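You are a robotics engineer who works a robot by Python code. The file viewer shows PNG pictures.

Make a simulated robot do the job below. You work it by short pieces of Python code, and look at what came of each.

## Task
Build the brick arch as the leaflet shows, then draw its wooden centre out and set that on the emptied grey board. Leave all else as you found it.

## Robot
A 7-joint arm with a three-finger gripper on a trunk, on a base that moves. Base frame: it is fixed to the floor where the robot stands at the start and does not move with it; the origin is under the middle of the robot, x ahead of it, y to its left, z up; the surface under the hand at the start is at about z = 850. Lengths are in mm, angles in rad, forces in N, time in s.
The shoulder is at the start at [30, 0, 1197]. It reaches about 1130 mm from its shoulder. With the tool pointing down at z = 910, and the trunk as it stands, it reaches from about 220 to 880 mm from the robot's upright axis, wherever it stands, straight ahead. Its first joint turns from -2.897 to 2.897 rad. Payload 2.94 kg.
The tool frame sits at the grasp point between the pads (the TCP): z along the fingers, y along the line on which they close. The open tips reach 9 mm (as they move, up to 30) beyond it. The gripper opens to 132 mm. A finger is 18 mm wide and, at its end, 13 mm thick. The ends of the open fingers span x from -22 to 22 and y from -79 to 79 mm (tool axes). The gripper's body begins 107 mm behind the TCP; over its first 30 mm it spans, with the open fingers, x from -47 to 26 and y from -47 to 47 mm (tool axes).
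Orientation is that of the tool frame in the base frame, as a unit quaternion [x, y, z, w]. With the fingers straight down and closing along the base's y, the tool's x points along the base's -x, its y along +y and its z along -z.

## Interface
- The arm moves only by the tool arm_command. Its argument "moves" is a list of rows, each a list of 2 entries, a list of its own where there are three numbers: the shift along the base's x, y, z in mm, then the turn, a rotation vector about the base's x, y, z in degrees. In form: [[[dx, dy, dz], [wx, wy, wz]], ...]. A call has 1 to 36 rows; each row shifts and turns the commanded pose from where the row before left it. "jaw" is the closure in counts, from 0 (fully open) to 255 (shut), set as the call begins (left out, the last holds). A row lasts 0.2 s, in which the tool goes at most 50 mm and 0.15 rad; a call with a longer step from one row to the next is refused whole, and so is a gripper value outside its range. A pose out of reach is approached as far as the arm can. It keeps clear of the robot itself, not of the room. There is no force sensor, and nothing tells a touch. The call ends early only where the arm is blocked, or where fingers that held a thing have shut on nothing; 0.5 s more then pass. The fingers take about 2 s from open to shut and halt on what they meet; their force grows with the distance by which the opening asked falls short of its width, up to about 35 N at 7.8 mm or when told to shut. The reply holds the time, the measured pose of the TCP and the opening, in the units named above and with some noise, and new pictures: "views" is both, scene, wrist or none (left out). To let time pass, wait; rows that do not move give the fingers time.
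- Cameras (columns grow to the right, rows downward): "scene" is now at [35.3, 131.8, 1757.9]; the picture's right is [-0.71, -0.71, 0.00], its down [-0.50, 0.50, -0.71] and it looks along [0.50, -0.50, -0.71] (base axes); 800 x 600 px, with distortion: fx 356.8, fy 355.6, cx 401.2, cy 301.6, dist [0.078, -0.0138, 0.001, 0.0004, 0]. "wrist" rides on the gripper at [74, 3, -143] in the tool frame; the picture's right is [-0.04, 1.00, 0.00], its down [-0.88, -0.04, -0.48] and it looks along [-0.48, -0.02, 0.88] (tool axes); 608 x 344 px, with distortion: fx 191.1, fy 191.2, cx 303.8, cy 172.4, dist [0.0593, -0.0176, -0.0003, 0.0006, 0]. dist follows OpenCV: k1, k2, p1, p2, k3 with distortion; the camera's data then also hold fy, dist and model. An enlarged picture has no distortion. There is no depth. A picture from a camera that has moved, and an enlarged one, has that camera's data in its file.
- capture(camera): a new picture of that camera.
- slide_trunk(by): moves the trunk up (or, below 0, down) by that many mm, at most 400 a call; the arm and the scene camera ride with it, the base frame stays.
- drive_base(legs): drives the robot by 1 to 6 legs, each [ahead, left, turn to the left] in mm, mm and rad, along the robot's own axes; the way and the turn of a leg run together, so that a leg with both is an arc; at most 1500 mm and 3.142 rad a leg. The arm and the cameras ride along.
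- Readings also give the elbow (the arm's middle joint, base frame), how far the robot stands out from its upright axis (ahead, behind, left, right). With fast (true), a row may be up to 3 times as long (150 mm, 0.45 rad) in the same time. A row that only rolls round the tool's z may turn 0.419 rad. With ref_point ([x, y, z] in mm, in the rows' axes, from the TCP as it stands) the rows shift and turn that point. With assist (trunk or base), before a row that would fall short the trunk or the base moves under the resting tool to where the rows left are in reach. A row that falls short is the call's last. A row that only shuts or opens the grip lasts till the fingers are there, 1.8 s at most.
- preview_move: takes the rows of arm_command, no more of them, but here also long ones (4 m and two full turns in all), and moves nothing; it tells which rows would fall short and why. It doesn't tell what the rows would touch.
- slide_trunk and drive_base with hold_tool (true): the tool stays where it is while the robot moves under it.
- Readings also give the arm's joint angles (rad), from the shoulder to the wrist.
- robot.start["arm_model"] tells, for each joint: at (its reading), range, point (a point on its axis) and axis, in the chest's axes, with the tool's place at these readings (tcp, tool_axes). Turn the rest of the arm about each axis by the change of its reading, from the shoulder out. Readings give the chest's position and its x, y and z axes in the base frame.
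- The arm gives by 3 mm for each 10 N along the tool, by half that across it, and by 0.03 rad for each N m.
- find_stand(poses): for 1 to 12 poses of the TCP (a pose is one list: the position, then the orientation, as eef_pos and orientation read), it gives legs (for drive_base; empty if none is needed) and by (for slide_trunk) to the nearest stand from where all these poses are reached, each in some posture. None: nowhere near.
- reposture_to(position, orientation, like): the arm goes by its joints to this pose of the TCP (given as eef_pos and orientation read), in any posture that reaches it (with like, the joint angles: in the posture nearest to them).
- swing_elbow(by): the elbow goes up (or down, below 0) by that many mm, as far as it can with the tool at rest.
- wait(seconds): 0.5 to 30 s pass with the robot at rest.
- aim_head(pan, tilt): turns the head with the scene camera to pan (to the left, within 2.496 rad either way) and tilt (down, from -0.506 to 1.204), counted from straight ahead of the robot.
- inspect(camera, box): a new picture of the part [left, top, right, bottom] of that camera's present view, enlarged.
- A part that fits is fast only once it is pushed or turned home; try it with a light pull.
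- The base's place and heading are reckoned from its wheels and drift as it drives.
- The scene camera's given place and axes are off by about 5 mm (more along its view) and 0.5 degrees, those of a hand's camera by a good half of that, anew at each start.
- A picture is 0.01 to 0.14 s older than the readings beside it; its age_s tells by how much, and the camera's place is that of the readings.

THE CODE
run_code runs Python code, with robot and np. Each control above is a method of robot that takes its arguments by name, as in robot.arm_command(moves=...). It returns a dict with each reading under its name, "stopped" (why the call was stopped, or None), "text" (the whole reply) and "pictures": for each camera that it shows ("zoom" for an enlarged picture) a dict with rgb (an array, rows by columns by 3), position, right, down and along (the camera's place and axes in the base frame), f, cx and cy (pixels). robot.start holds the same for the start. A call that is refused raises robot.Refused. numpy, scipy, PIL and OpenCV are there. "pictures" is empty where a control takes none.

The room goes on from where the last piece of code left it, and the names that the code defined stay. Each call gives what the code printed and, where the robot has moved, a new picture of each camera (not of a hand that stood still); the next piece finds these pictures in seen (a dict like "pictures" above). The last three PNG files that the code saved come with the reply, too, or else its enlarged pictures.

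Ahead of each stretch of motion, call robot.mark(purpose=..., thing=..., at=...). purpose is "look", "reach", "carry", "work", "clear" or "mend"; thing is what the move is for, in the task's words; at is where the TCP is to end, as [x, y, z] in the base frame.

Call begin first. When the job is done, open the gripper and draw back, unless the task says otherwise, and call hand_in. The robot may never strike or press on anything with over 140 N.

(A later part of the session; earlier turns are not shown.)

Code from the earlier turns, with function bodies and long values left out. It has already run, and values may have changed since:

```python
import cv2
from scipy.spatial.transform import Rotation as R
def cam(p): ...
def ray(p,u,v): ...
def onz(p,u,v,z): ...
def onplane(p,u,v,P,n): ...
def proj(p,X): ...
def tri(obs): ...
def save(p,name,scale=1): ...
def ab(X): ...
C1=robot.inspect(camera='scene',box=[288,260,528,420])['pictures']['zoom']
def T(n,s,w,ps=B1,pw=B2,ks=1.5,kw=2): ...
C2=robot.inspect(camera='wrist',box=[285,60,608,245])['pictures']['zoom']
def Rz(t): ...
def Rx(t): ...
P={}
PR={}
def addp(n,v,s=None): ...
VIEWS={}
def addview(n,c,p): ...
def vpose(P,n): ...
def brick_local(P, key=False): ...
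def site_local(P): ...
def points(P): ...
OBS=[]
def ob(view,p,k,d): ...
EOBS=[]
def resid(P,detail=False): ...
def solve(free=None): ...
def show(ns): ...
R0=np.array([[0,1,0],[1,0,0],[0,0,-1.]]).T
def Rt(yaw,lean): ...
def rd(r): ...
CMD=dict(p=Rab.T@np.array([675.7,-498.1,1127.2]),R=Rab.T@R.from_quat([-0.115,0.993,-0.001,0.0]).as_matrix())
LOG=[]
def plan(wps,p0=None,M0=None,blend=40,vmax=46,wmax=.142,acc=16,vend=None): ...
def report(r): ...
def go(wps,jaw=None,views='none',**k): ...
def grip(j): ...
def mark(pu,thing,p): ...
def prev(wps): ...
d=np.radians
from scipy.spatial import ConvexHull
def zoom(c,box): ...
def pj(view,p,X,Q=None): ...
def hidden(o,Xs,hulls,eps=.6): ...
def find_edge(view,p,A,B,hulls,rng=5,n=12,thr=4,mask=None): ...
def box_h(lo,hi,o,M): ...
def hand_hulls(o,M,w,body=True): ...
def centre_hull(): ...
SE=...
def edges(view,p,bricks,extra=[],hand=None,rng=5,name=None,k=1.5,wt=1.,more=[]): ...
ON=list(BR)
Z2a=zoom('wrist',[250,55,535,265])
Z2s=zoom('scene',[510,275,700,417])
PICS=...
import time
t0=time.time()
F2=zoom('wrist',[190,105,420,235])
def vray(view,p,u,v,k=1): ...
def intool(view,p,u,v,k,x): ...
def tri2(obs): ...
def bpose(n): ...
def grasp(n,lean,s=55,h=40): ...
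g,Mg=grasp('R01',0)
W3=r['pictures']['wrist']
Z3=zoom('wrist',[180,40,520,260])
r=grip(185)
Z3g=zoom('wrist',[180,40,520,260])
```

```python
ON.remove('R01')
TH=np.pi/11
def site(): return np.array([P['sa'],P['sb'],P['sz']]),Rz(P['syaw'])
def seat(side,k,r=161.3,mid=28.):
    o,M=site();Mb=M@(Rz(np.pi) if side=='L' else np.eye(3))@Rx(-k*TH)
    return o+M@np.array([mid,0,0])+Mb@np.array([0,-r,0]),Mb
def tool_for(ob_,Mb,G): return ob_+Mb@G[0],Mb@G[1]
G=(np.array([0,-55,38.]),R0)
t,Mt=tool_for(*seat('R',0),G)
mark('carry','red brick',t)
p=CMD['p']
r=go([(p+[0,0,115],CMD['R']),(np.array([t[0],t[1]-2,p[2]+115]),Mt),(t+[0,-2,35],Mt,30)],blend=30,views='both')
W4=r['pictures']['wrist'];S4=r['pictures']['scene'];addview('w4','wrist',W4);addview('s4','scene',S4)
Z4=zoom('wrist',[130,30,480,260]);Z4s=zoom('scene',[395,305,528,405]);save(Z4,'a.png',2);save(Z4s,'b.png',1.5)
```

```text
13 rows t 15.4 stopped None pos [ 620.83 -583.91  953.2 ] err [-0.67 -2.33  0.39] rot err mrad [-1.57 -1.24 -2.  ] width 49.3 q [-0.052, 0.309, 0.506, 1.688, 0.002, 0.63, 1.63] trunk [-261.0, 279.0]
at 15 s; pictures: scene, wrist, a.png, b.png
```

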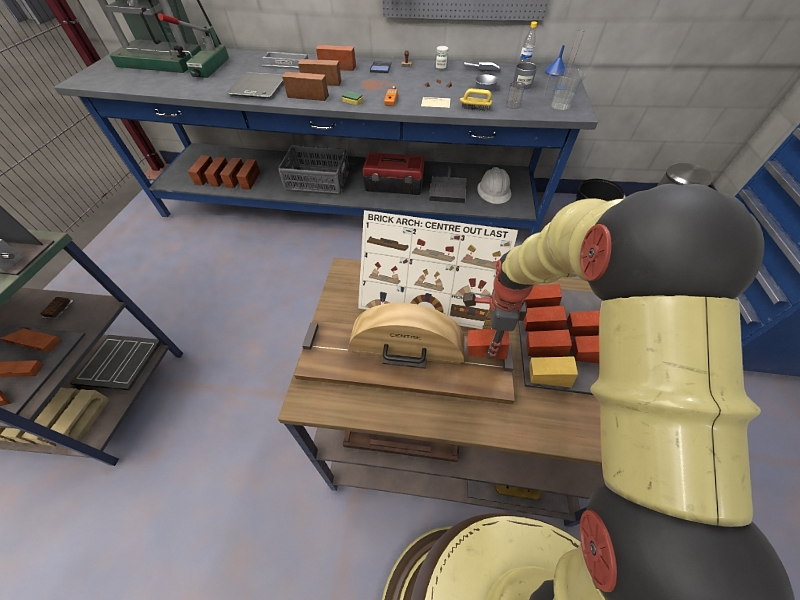

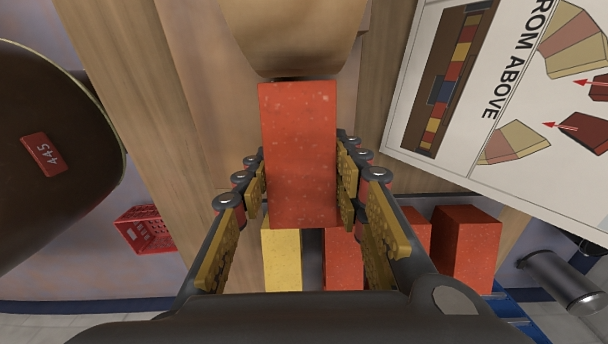

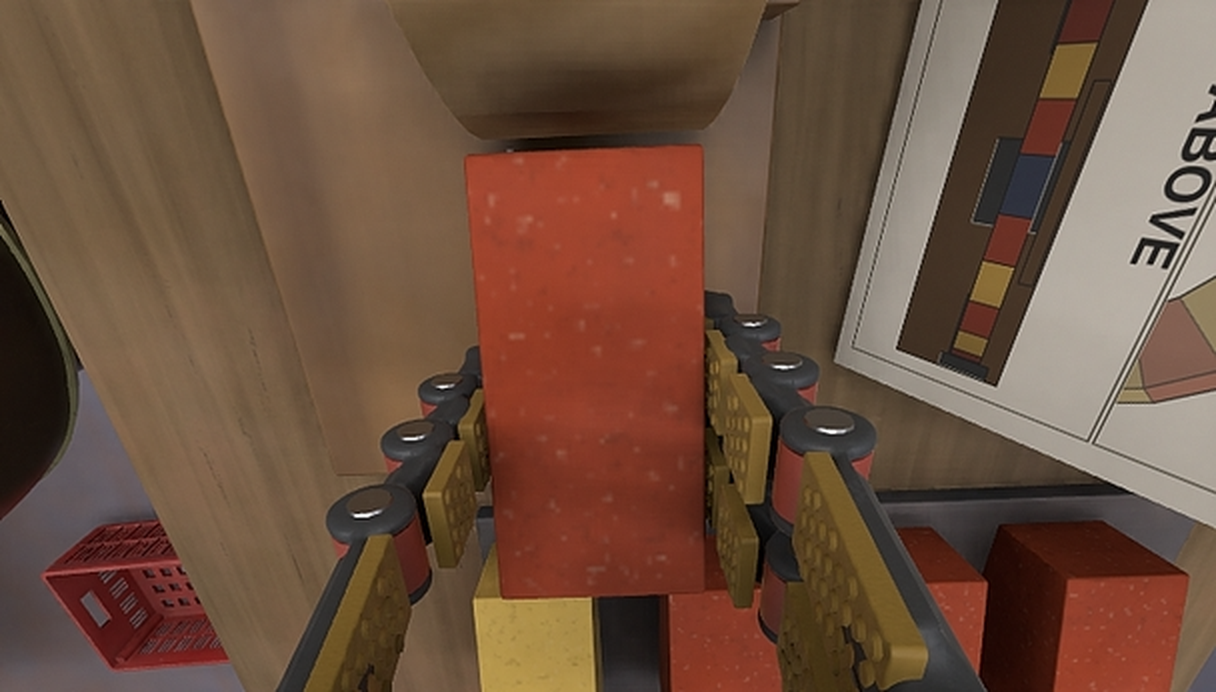

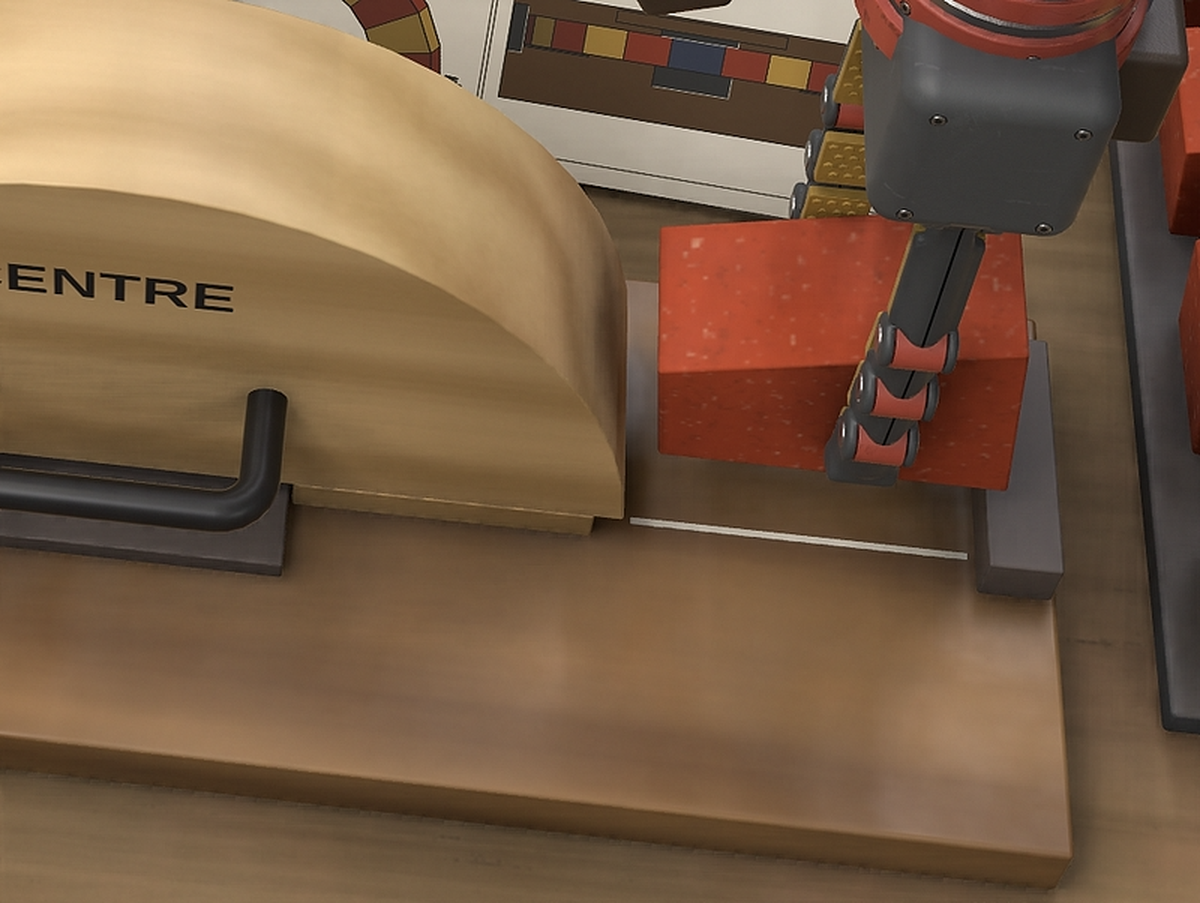

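```python
for v in VIEWS:
    for i in range(3):
        PR[f'{v}_r{i}']=(0,.003 if v[0]=='w' else .002);PR[f'{v}_t{i}']=(0,1.)
_addview=addview
def addview(n,c,p):
    _addview(n,c,p)
    for i in range(3): PR[f'{n}_r{i}']=(0,.003 if c=='wrist' else .002);PR[f'{n}_t{i}']=(0,1.)
for n,v,s in [('cR',159,5),('cb',0,3),('cc',0,4),('cdR',0,1.5),('cyaw',0,.005)]: addp(n,v,s)
FB={}
def addbody(n,o,M,key=False,sp=20,sr=.1):
    FB[n]=(np.array(o,float),M,key)
    for i in range(3): addp(f'{n}_t{i}',0,sp);addp(f'{n}_r{i}',0,sr)
def fpose(n,Q=None):
    Q=Q or P;o,M,key=FB[n];return o+M@np.array([Q[f'{n}_t{i}'] for i in range(3)]),M@cv2.Rodrigues(np.array([Q[f'{n}_r{i}'] for i in range(3)]))[0]
def six(n): return [f'{n}_{c}{i}' for c in 'tr' for i in range(3)]
PH=np.radians(np.arange(12,170,6.));SIL={}
_points=points
def points(Q):
    X=_points(Q);o=np.array([Q['sa'],Q['sb'],Q['sz']]);M=Rz(Q['syaw']+Q['cyaw'])
    def cp(f,ph,t=0):
        rr=Q['cR']+(Q['cdR'] if f=='k' else 0);ph=np.atleast_1d(ph)
        return o+np.stack([np.full(len(ph),Q['c'+f]),Q['cb']-rr*np.cos(ph)+t*np.sin(ph),Q['cc']+rr*np.sin(ph)+t*np.cos(ph)],1)@M.T
    for f in 'fk':
        A=cp(f,PH,-8);B=cp(f,PH,8)
        for i in range(len(PH)): X[f'C{f}{i}a']=A[i];X[f'C{f}{i}b']=B[i]
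        for v,ph in SIL.items(): X[f'S{f}{v}']=cp(f,ph)[0]
    bl=[brick_local(Q),brick_local(Q,True)]
    for n in FB:
        oo,MM=fpose(n,Q)
        for k,v in bl[FB[n][2]].items(): X[n+k]=oo+MM@v
    return X
def centre_hull():
    o,M=site()
    return ConvexHull(np.array([o+M@np.array([x,P['cb']+(P['cR'])*np.cos(t),P['cc']+P['cR']*np.sin(t)]) for x in(P['cf'],P['ck']) for t in np.linspace(.08,np.pi-.08,60)])).equations
CF=[(f'Cf{i}a',f'Cf{i}b') for i in range(len(PH))];CK=[(f'Ck{i}a',f'Ck{i}b') for i in range(len(PH))]
def sil(v,side):
    o,M=site();c=M.T@(vpose(P,v)[0]-o);ph=np.arctan2(c[2]-P['cc'],-(c[1]-P['cb']));dl=np.arccos(P['cR']/np.hypot(c[1]-P['cb'],c[2]-P['cc']))
    SIL[v]=ph-dl if side=='R' else ph+dl;return [(f'Sf{v}',f'Sk{v}')]
_site_local=site_local
def site_local(Q):
    dd=_site_local(Q)
    for f in 'fk':
        for i,b in enumerate(np.linspace(-280,280,8)): dd[f'e{f}{i}']=(Q['b'+f],b,0)
    return dd
BP=[(f'e{f}{i}',f'e{f}{i+1}') for f in 'fk' for i in range(7) if f=='f' or i in(0,6)]
def held(name,G,key=False):
    Mb=CMD['R']@G[1].T;addbody(name,CMD['p']-Mb@G[0],Mb,key,sp=3,sr=.01)
held('H1',G)
PICS+=[('s1',C1,[],CF+CK+SE+BP,hand_hulls(np.array([544,-639,1127.]),Rt(d(90),0),132)),('w1',C2,[],CF+CK+SE+BP,hand_hulls(np.array([544,-639,1127.]),Rt(d(90),0),132,False)),
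 ('w4',Z4,ON+['H1'],CF+CK+BP+sil('w4','R'),hand_hulls(CMD['p'],CMD['R'],53,False)),('s4',Z4s,['H1'],CF+CK+SE+BP,hand_hulls(CMD['p'],CMD['R'],53))]
ob('s4',Z4s,1.5,dict(liR=(631,520.5),loR=(967,556.5)))
for rng in(8,4,3):
    EOBS[:]=[e for a in PICS for e in edges(*a,rng=rng if a[0] in('w3','w4','s4') else min(rng,4),wt=1.)];solve()
show([n for n in P if n[0] not in 'YRB']);edges(*PICS[-2],rng=3,name='a.png',k=2);edges(*PICS[-1],rng=3,name='b.png');edges(*PICS[-4],rng=3,name='c.png');
```

```text
rms 0.5306987033561915 4333
rms 0.4983144918417466 4342
rms 0.424864898127458 4346
scene_t0=-0.1527±1.8  scene_r0=0.001594±0.0014  scene_t1=-4.016±1.8  scene_r1=-0.0007136±0.0021  scene_t2=1.326±3  scene_r2=0.005999±0.0025  wrist_t0=1.765±0.81  wrist_r0=0.005024±0.0016  wrist_t1=2.789±1.2  wrist_r1=0.003043±0.0019  wrist_t2=5.594±1.9  wrist_r2=0.0004238±0.0027  s1_t0=-0.09402±0.73  s1_r0=-3.745e-05±0.0012  s1_t1=-0.2139±0.75  s1_r1=-0.0002665±0.0012  s1_t2=-0.8318±0.66  s1_r2=0.0001058±0.0012  w1_t0=0.5503±0.94  w1_r0=-0.000923±0.0017  w1_t1=0.04582±0.87  w1_r1=0.001618±0.0016  w1_t2=0.3149±0.74  w1_r2=-0.0008195±0.0015  sa=596.4±1.3  sb=-363.2±1.4  sz=877±2.2  syaw=-0.006866±0.0028  l1=162.6±0.57  l2=262.9±0.85  ai=265.1±0.83  ao=286.3±0.9  af=-12.02±0.21  ak=67.81±0.32  ah=17.74±0.24  bf=-92.04±0.33  bk=86.42±0.37  bw=287.6±0.92  bh=21.73±0.74  cr=159±0.65  cf=-7.186±0.31  ck=62.26±0.42  cz=14.47±0.74  rf=-31.53±0.36  rw=59.21±0.3  rh=4.824±0.95  L=100.7±0.31  t0=45.33±0.19  ang=0.2871±0.0013  D=49.51±0.16  gz=865.3±2.2  LK=126.1±0.44  s2_t0=-0.0858±0.75  s2_r0=-8.592e-05±0.0013  s2_t1=-0.1294±0.81  s2_r1=3.137e-05±0.0012  s2_t2=-0.3131±0.71  s2_r2=4.066e-06±0.0012  w2_t0=0.752±0.65  w2_r0=-0.001958±0.0017  w2_t1=0.2005±0.65  w2_r1=-0.0006702±0.0017  w2_t2=-0.1042±0.56  w2_r2=-0.001189±0.0015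  w3_t0=-0.3097±0.65  w3_r0=0.00102±0.0019  w3_t1=-0.09492±0.61  w3_r1=0.0001882±0.0018  w3_t2=0.8257±0.66  w3_r2=-0.0005883±0.0016  w4_t0=-0.71±0.78  w4_r0=0.003669±0.0021  w4_t1=0.2949±0.8  w4_r1=-4.106e-05±0.0019  w4_t2=-0.6385±0.6  w4_r2=0.002749±0.0017  s4_t0=0.174±0.86  s4_r0=0.0001975±0.0013  s4_t1=0.1828±0.8  s4_r1=0.0002069±0.0013  s4_t2=1.169±0.73  s4_r2=0.0001864±0.0012  cR=159.7±0.65  cb=0.3573±0.34  cc=-0.05811±0.5  cdR=0.2337±0.18  cyaw=0.0009967±0.0016  H1_t0=0.2223±1  H1_r0=0.007116±0.0031  H1_t1=-2.18±1  H1_r1=-0.00604±0.004  H1_t2=0.2854±2.2  H1_r2=9.151e-05±0.0035
at 15 s; pictures: a.png, b.png, c.png
```

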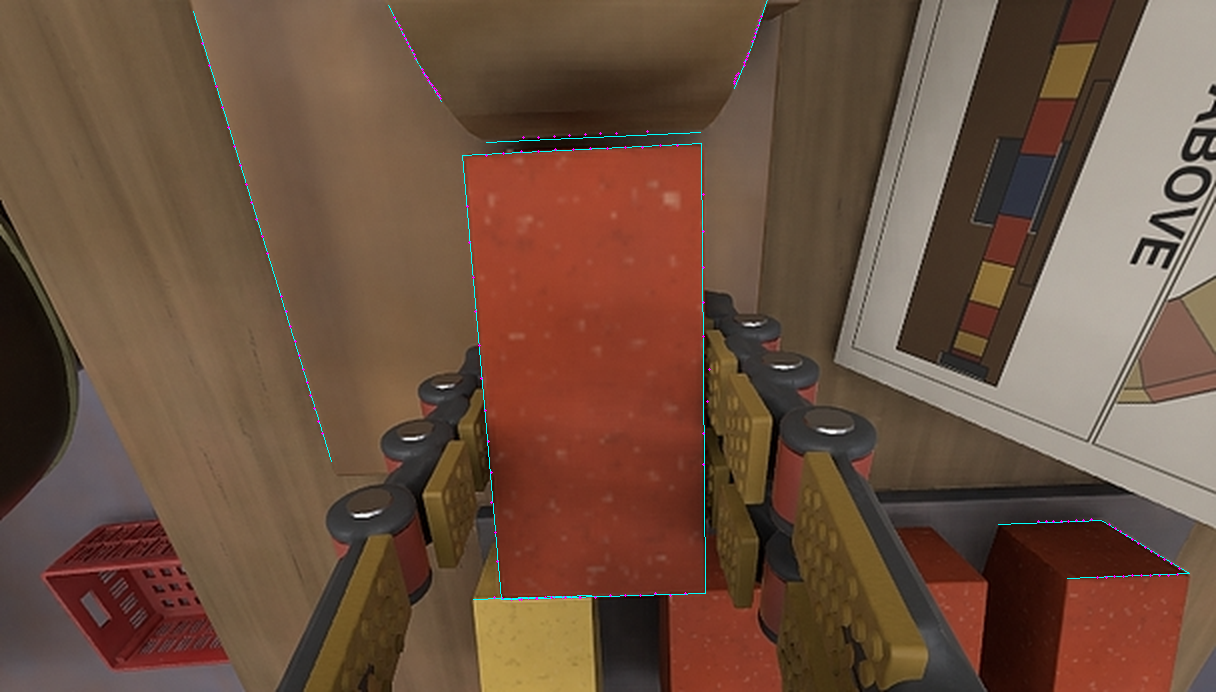

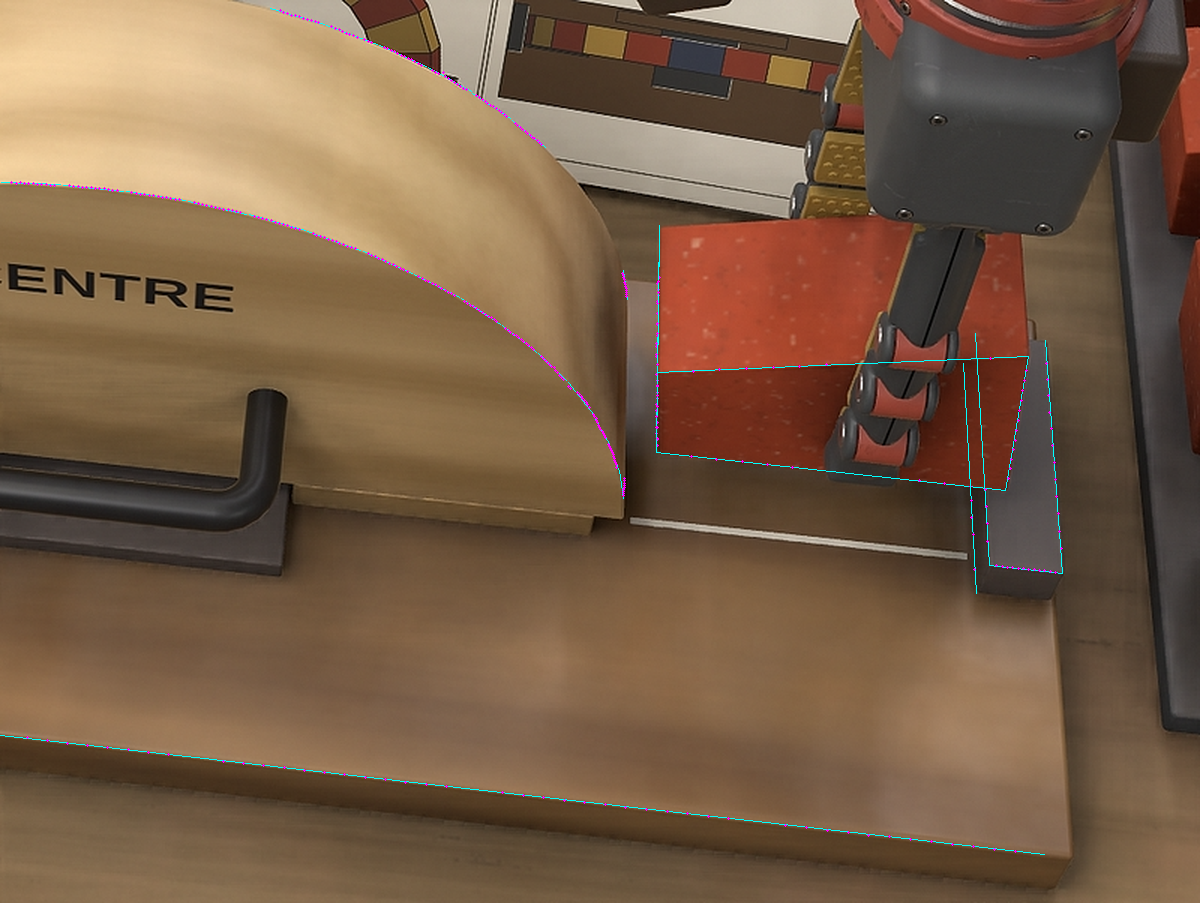

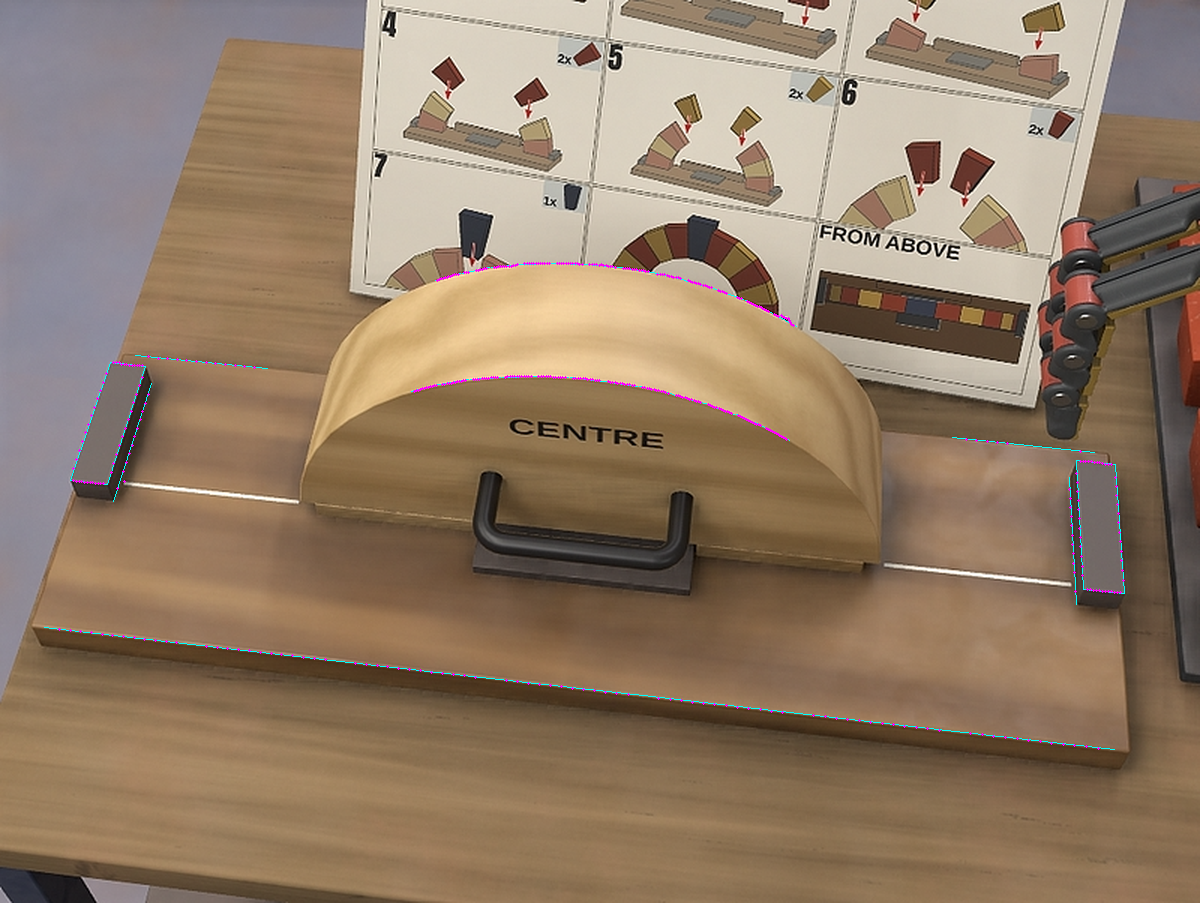

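```python
CEN=np.array([0,-50,25.])
def rel(n,side,k):
    o,M=fpose(n);so,sM=seat(side,k,r=162.)
    e=sM.T@(o+M@CEN-so-sM@CEN);w=R.from_matrix(sM.T@M).as_rotvec()
    print(n,'off seat (depth, inward, up)',e,'rot mrad',w*1000);return e,w
def target(n,side,k,r=162.5,up=0.):
    o,M=fpose(n);so,sM=seat(side,k,r=r)
    return CMD['p']+so+sM@(CEN+[0,0,up])-o-M@CEN
rel('H1','R',0)
t=target('H1','R',0,r=162.7,up=0);print(t,CMD['p'])
mark('carry','red brick',t)
Mt=seat('R',0)[1]@R0
r=go([(t+[0,0,24],Mt,14),(t,Mt,10)],blend=3,views='both')
def look(tag,r,bodies,sbox,side,wbox=[130,0,480,240],free=[],w=53,rngs=(8,4,3),pic=True,board=True):
    """fit the poses of the new views and of the free bodies; all else is held"""
    global OBS,EOBS
    pw=r['pictures']['wrist'];ps=r['pictures']['scene'];addview('w'+tag,'wrist',pw);addview('s'+tag,'scene',ps)
    zw=zoom('wrist',wbox);zs=zoom('scene',sbox)
    A=[('w'+tag,zw,(ON if board else [])+bodies,CF+CK+BP+(sil('w'+tag,side) if side else []),hand_hulls(CMD['p'],CMD['R'],w,False)),('s'+tag,zs,bodies,CF+CK+SE+BP,hand_hulls(CMD['p'],CMD['R'],w))]
    keep=(OBS,EOBS);OBS=[]
    for rng in rngs:
        EOBS=[e for a in A for e in edges(*a,rng=rng)];solve(six('w'+tag)+six('s'+tag)+[x for n in free for x in six(n)])
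    OBS,EOBS=keep
    if pic: edges(*A[0],rng=3,name='a.png',k=2);edges(*A[1],rng=3,name='b.png')
    return A
addbody('AR0',*seat('R',0,r=162.7),sp=2,sr=.007)
A5=look('5',r,['AR0'],[395,305,528,405],'R',free=['AR0']);rel('AR0','R',0)
```

```text
H1 off seat (depth, inward, up) [-1.32 -3.58 37.75] rot mrad [ 7.12 -6.03  1.52]
[ 622.84 -578.71  915.06] [ 621.5  -581.58  952.81]
4 rows t 16.5 stopped None pos [ 620.28 -581.01  918.  ] err [-2.57 -2.3   2.94] rot err mrad [-2.81  0.33 -0.57] width 49.3 q [-0.061, 0.363, 0.536, 1.667, 0.0, 0.569, 1.641] trunk [-261.0, 279.0]
rms 0.9758642528815782 511
rms 0.5915077958494978 522
rms 0.5342290894612067 533
AR0 off seat (depth, inward, up) [-1.71  1.03  0.68] rot mrad [12.39 13.44 -1.45]
at 17 s; pictures: scene, wrist, a.png, b.png
```

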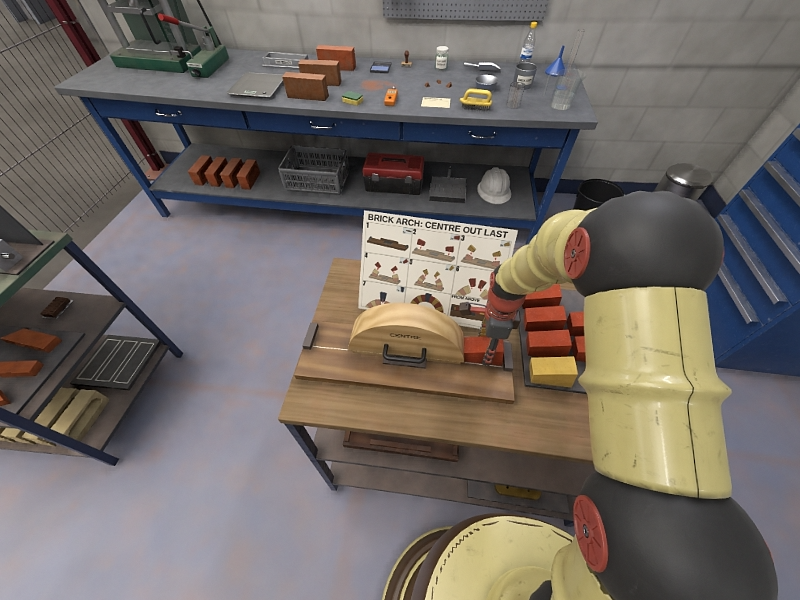

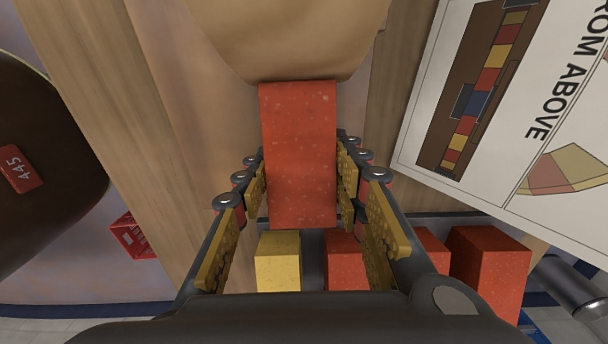

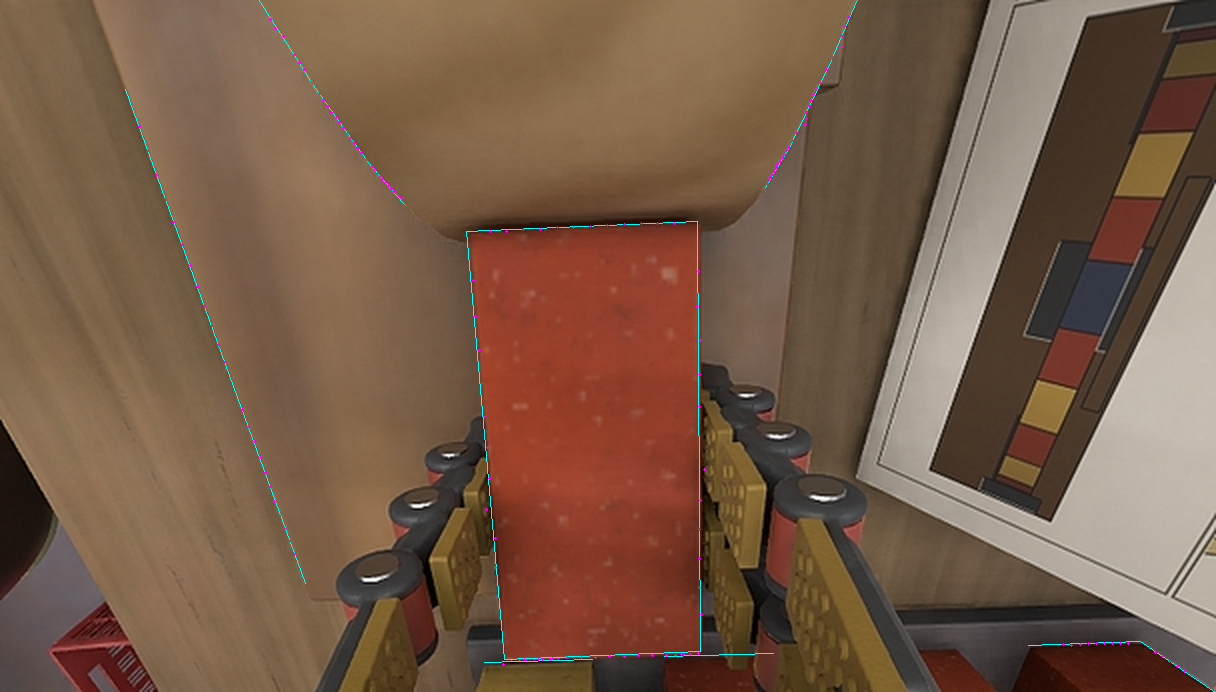

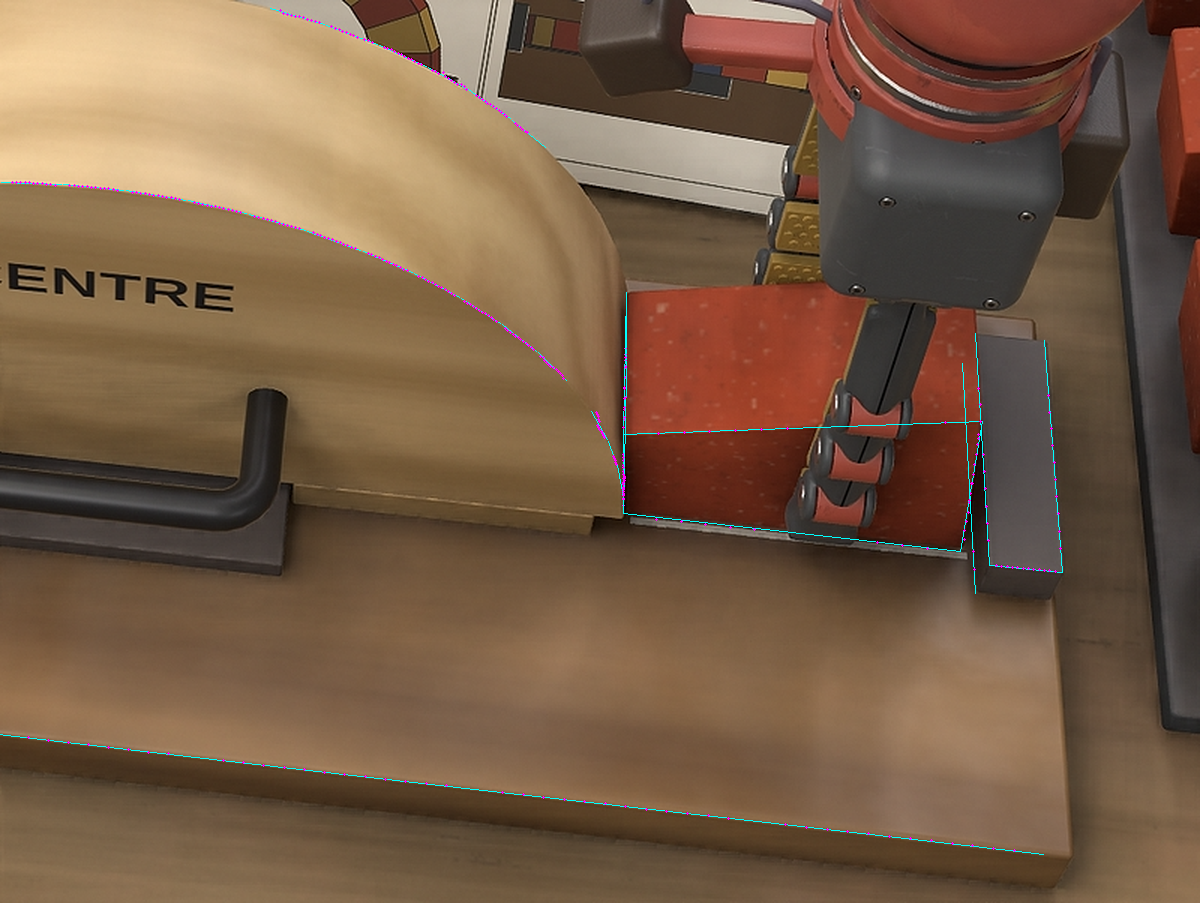

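```python
UP=np.array([0,0,1.])
mark('clear','red brick',CMD['p']+UP*80)
r=grip(135)
g,Mg=grasp('R11',0)
mark('reach','red brick',g)
p=CMD['p']
r=go([(np.array([p[0],p[1],1005]),CMD['R']),(np.array([g[0],g[1],1005]),Mg),(g+UP*62,Mg,25)],blend=18,views='both')
def lookb(tag,r,n,w=62,pic=True):
    global OBS,EOBS
    addview('w'+tag,'wrist',r['pictures']['wrist']);zw=zoom('wrist',[130,20,520,260]);a=('w'+tag,zw,list(ON),[],hand_hulls(CMD['p'],CMD['R'],w,False))
    keep=(OBS,EOBS);OBS=[]
    for rng in(9,4,3): EOBS=edges(*a,rng=rng);solve(six('w'+tag))
    OBS,EOBS=keep
    if pic: edges(*a,rng=3,name='a.png',k=2)
    return toolerr('w'+tag)
# camera in the tool frame, from the nominal mount and the fitted mount error
Mm=R.from_matrix(np.stack([[-0.04,1,0],[-0.88,-.04,-.48],[-.48,-.02,.88]],1)).as_matrix()
Mm=R.from_matrix(np.stack([[-.0433,.9991,.0002],[-.8792,-.0381,-.4749],[-.4744,-.0208,.88]],1)).as_matrix()
def toolpose(v):
    o,M=vpose(P,v);tc=np.array([74,3,-143.])+Mm@np.array([P[f'wrist_t{i}'] for i in range(3)]);Mc=Mm@R.from_rotvec([P[f'wrist_r{i}'] for i in range(3)]).as_matrix()
    Mt=M@Mc.T;return o-Mt@tc,Mt
def toolerr(v):
    o,M=toolpose(v);e=o-CMD['p'];print('seen tool - commanded',e,R.from_matrix(M@CMD['R'].T).as_rotvec()*1000);return e
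e=lookb('6',r,'R11')
save(zoom('scene',[395,305,528,405]),'b.png',1.5)
```

```text
t 17.4 stopped None pos [ 620.22 -580.38  915.6 ] err [-2.63 -1.67  0.54] rot err mrad [-2.81  0.33 -0.57] width 62.4 q [-0.061, 0.368, 0.538, 1.665, -0.002, 0.565, 1.642] trunk [-261.0, 279.0]
12 rows t 20.9 stopped None pos [ 665.77 -878.    966.7 ] err [-2.93 -0.09 -0.57] rot err mrad [-1.24  1.57 -0.11] width 62.4 q [0.421, 0.51, 0.417, 1.41, 0.002, 0.801, 1.159] trunk [-261.0, 279.0]
rms 0.864414842034533 338
rms 0.3903945311930398 359
rms 0.34143602984220994 360
seen tool - commanded [-2.24 -0.63 -1.67] [-1.05  2.04 -0.79]
at 21 s; pictures: scene, wrist, a.png, b.png
```

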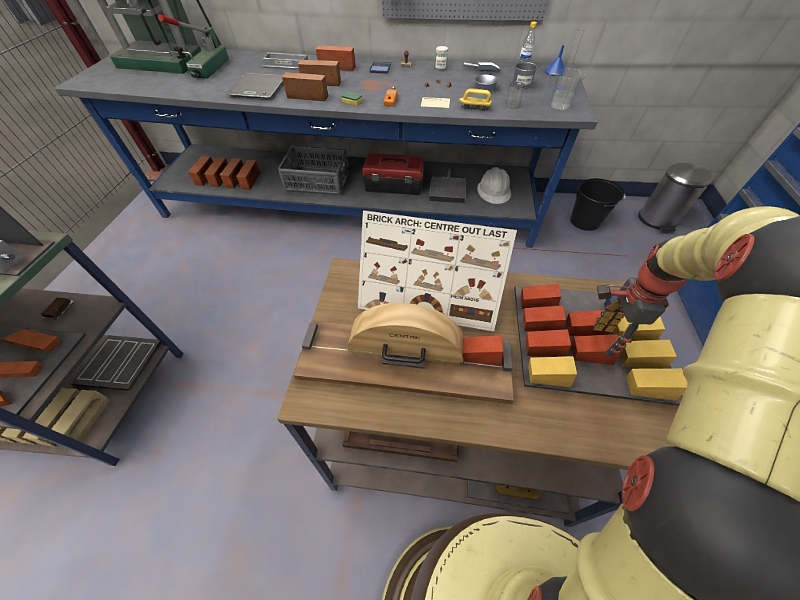

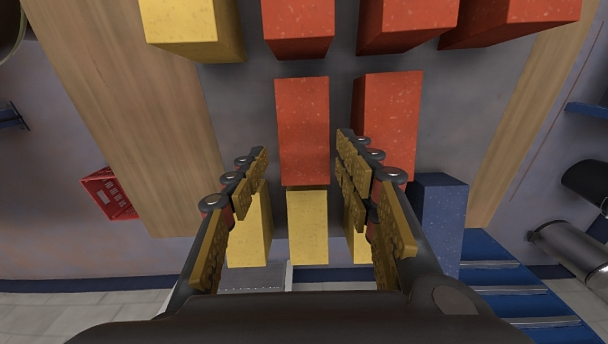

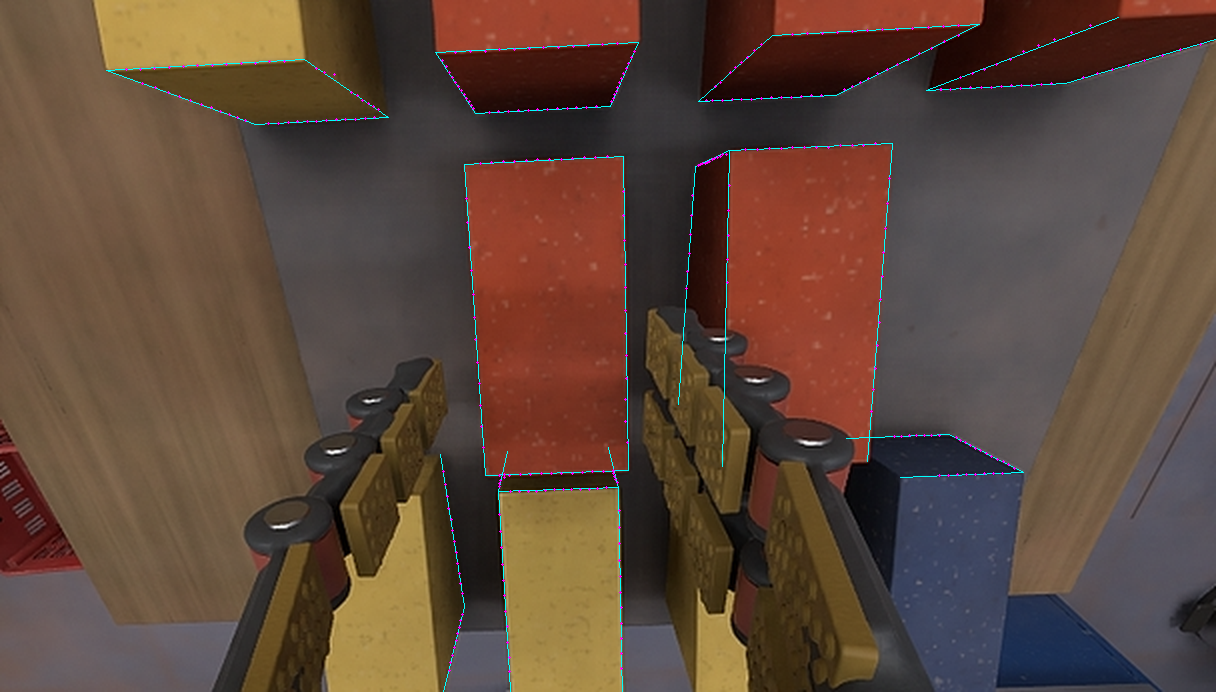

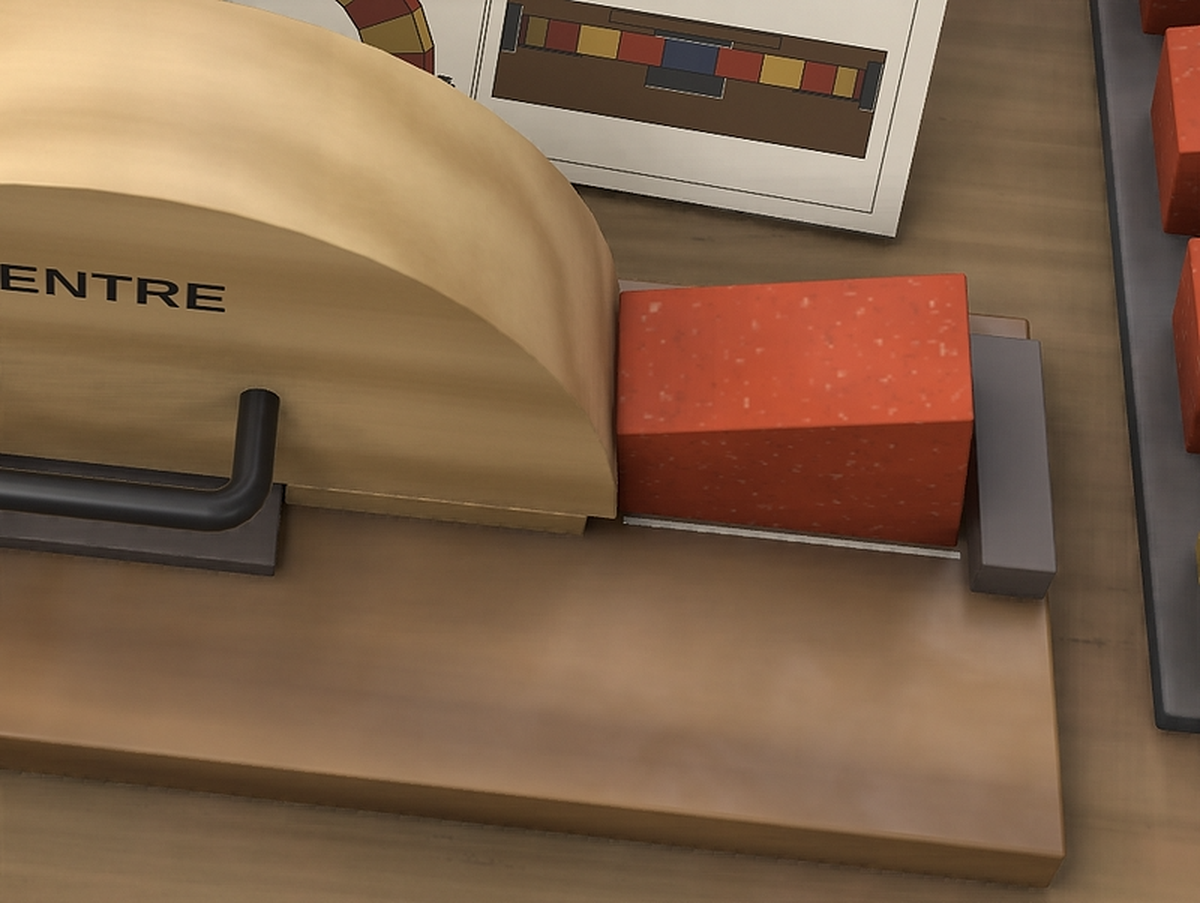

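```python
CMD['p']=CMD['p']+np.array([-2.2,-.6,-.7])
r=go([(g+UP*50,Mg,22),(g,Mg,22)],blend=5)
r=grip(185);ON.remove('R11')
G=(np.array([0,-55,39.5]),R0)
t,Mt=tool_for(*seat('L',0,r=162.5),G)
mark('carry','red brick',t)
p=CMD['p'];y0=P['syaw']
wp=[(p+UP*105,CMD['R']),((625,-560,1100),Rt(y0+d(65),0)),((620,-363,1120),Rt(y0+d(115),0)),((t[0],-185,1085),Rt(y0+d(165),0)),(t+[0,4,100],Mt),(t+[0,3,35],Mt,30)]
print(prev(wp))
r=go(wp,blend=30,views='both')
held('H2',G)
A7=look('7',r,['H2'],[288,290,421,390],'L',free=['H2'],board=False);rel('H2','L',0);toolerr('w7')
```

```text
4 rows t 22.1 stopped None pos [ 669.14 -876.33  904.7 ] err [ 0.44  1.58 -0.57] rot err mrad [-1.24  1.57 -0.11] width 62.4 q [0.419, 0.592, 0.45, 1.377, 0.002, 0.717, 1.161] trunk [-261.0, 279.0]
t 23.2 stopped None pos [ 668.61 -876.41  904.6 ] err [-0.09  1.5  -0.67] rot err mrad [ 1.91  4.05 -0.11] width 49.7 q [0.419, 0.593, 0.45, 1.377, 0.002, 0.721, 1.159] trunk [-261.0, 279.0]
every row is in reach
29 rows t 30.2 stopped None pos [ 624.8  -141.47  947.7 ] err [-1.09  1.41 -3.79] rot err mrad [0.33 2.81 2.24] width 49.7 q [-0.709, 0.71, 0.356, 1.152, 0.002, 0.918, -0.859] trunk [-261.0, 279.0]
rms 1.3118021602416516 381
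rms 0.8277491209506639 368
rms 0.7031791123255783 352
H2 off seat (depth, inward, up) [-2.48 -7.06 33.6 ] rot mrad [ 7.47  4.95 -2.2 ]
seen tool - commanded [ 2.05  3.98 -2.06] [6.21 3.62 2.93]
at 30 s; pictures: scene, wrist, a.png, b.png
```

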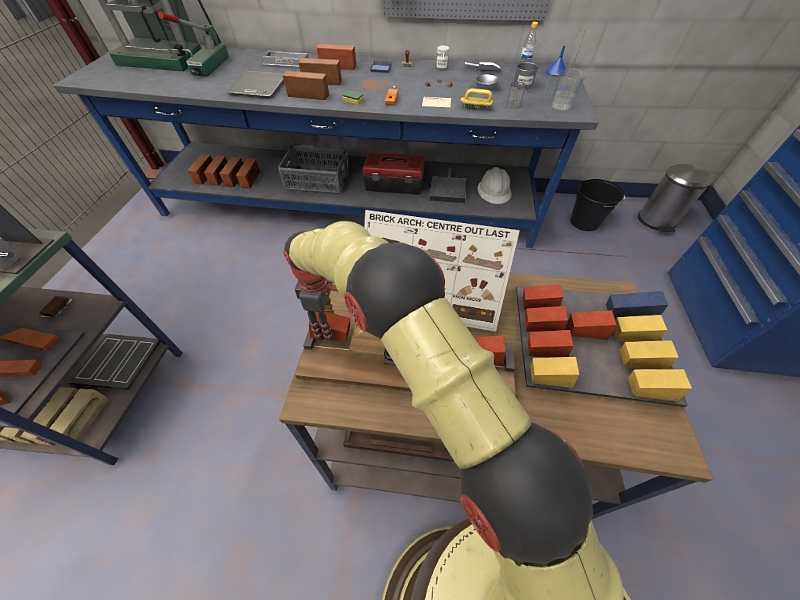

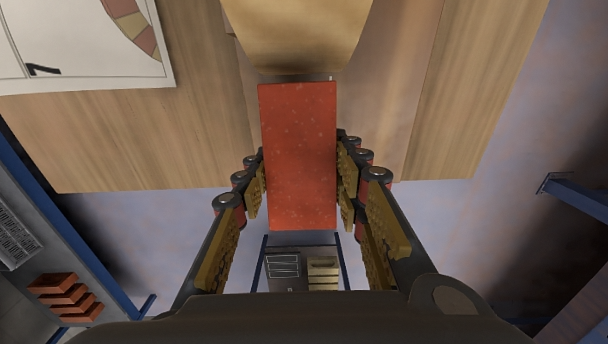

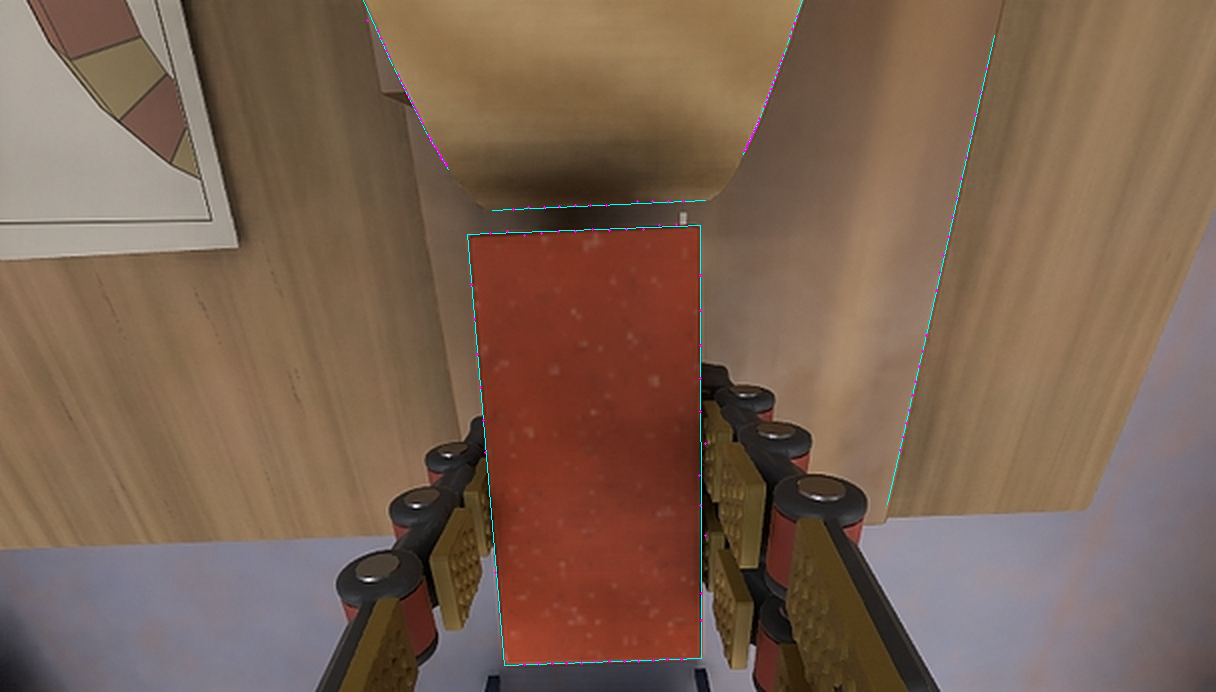

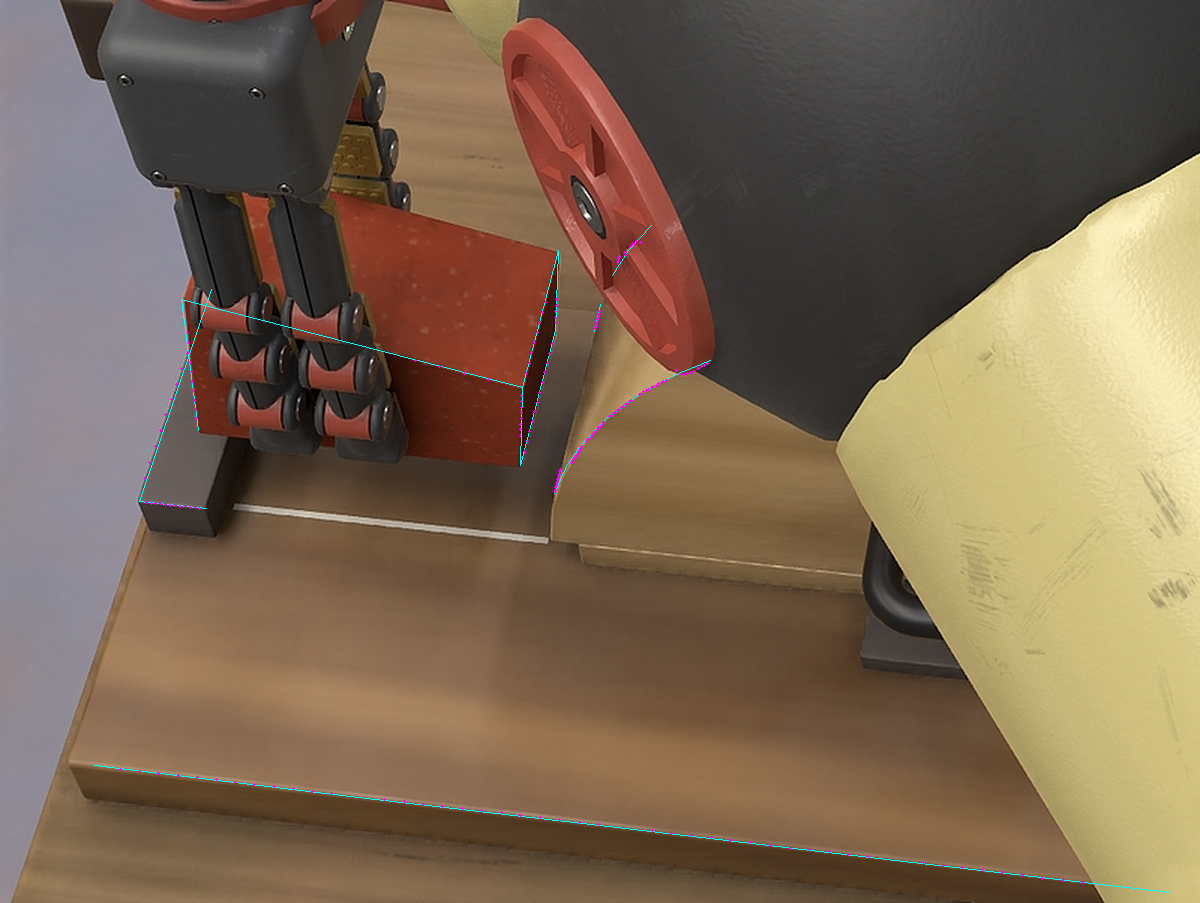

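```python
PICS+=A7
ob('s7',A7[1][1],1.5,dict(liL=(548,540.5),loL=(235,507),bpftL=(68,763),cfL=(552,540)))
ob('w7',A7[0][1],2,dict(liL=(683,212),bpftL=(885,523)))
for rng in(3,):
    EOBS[:]=[e for a in PICS for e in edges(*a,rng=rng,wt=1.)];solve()
show([n for n in P if n[0] not in 'YRB' and n[1] not in '123456789']);rel('H2','L',0);toolerr('w7');print(target('H2','L',0,r=162.5),CMD['p'])
```

```text
rms 0.4450194823174868 4729
Traceback (most recent call last):
  File "code22", line 7, in <module>
    show([n for n in P if n[0] not in 'YRB' and n[1] not in '123456789']);rel('H2','L',0);toolerr('w7');print(target('H2','L',0,r=162.5),CMD['p'])
                                                ~^^^
IndexError: string index out of range
at 30 s; pictures: none, as the robot has not moved
```

```python
MAIN=[n for n in P if n[0] not in 'YRB' and (n+' ')[1] not in '123456789']+['l1','l2']
show(MAIN);rel('H2','L',0);toolerr('w7');print(target('H2','L',0,r=162.5),CMD['p'])
```

```text
scene_t0=1.529±1.3  scene_r0=0.001331±0.0013  scene_t1=-3.691±1.5  scene_r1=-0.001857±0.0017  scene_t2=1.682±2.3  scene_r2=0.004753±0.0019  wrist_t0=1.093±0.59  wrist_r0=0.004261±0.0015  wrist_t1=2.857±1  wrist_r1=0.003929±0.0017  wrist_t2=5.429±1.6  wrist_r2=-0.0007411±0.0021  sa=595.4±0.66  sb=-364±0.64  sz=877.6±1.8  syaw=-0.005632±0.002  ai=264.7±0.59  ao=285.9±0.64  af=-11.94±0.19  ak=67.72±0.28  ah=17.7±0.23  bf=-91.74±0.25  bk=86.31±0.3  bw=287.1±0.65  bh=21.82±0.74  cr=158.1±0.42  cf=-7.277±0.21  ck=61.9±0.27  cz=14.32±0.52  rf=-31.38±0.35  rw=59.17±0.26  rh=4.618±0.93  L=100.5±0.22  t0=45.24±0.16  ang=0.2869±0.0012  D=49.39±0.12  gz=866.2±1.8  LK=125.8±0.35  cR=158.7±0.38  cb=-0.04841±0.12  cc=0.7826±0.34  cdR=0.3909±0.12  cyaw=0.00164±0.00066  AR0_t0=-2.711e-19±2  AR0_r0=9.334e-22±0.007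  AR0_t1=-4.071e-21±2  AR0_r1=-8.933e-22±0.007  AR0_t2=-4.086e-19±2  AR0_r2=-1.574e-21±0.007  l1=162.2±0.41  l2=262.3±0.61
H2 off seat (depth, inward, up) [-2.24 -6.08 33.41] rot mrad [ 7.18  1.54 -1.29]
seen tool - commanded [ 0.07  2.13 -2.34] [3.26 2.7  1.53]
[ 623.61 -148.44  918.08] [ 625.89 -142.87  951.49]
at 30 s; pictures: none, as the robot has not moved
```

```python
MID=27.5
_seat=seat
def seat(side,k,r=161.,mid=None): return _seat(side,k,r,MID if mid is None else mid)
def rel(n,side,k):
    o,M=fpose(n);so,sM=seat(side,k,r=161.)
    e=sM.T@(o+M@CEN-so-sM@CEN);w=R.from_matrix(sM.T@M).as_rotvec()
    print(n,'off seat r=161 (depth, inward, up)',e,'rot mrad',w*1000);return e,w
t=target('H2','L',0,r=161.6,up=-.5);Mt=seat('L',0)[1]@Rx(-.003)@R0
mark('carry','red brick',t)
r=go([(t+[0,0.3,24],Mt,14),(t,Mt,9)],blend=3,views='both')
addbody('AL0',*seat('L',0),sp=2,sr=.007)
A8=look('8',r,['AL0'],[288,290,421,390],'L',free=['AL0'],board=False);rel('AL0','L',0);toolerr('w8')
```

```text
5 rows t 32.1 stopped None pos [ 624.65 -147.8   917.3 ] err [ 1.55  1.54 -0.28] rot err mrad [-2.67  2.82  1.01] width 49.7 q [-0.702, 0.733, 0.38, 1.157, 0.003, 0.866, -0.864] trunk [-261.0, 279.0]
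rms 0.9902987210384104 314
rms 0.7343791105404178 299
rms 0.6254335208154211 299
AL0 off seat r=161 (depth, inward, up) [-1.34  0.76  2.76] rot mrad [-27.44  -4.55  -1.05]
seen tool - commanded [ 1.53  2.02 -0.46] [-3.68  3.99  4.22]
at 32 s; pictures: scene, wrist, a.png, b.png
```

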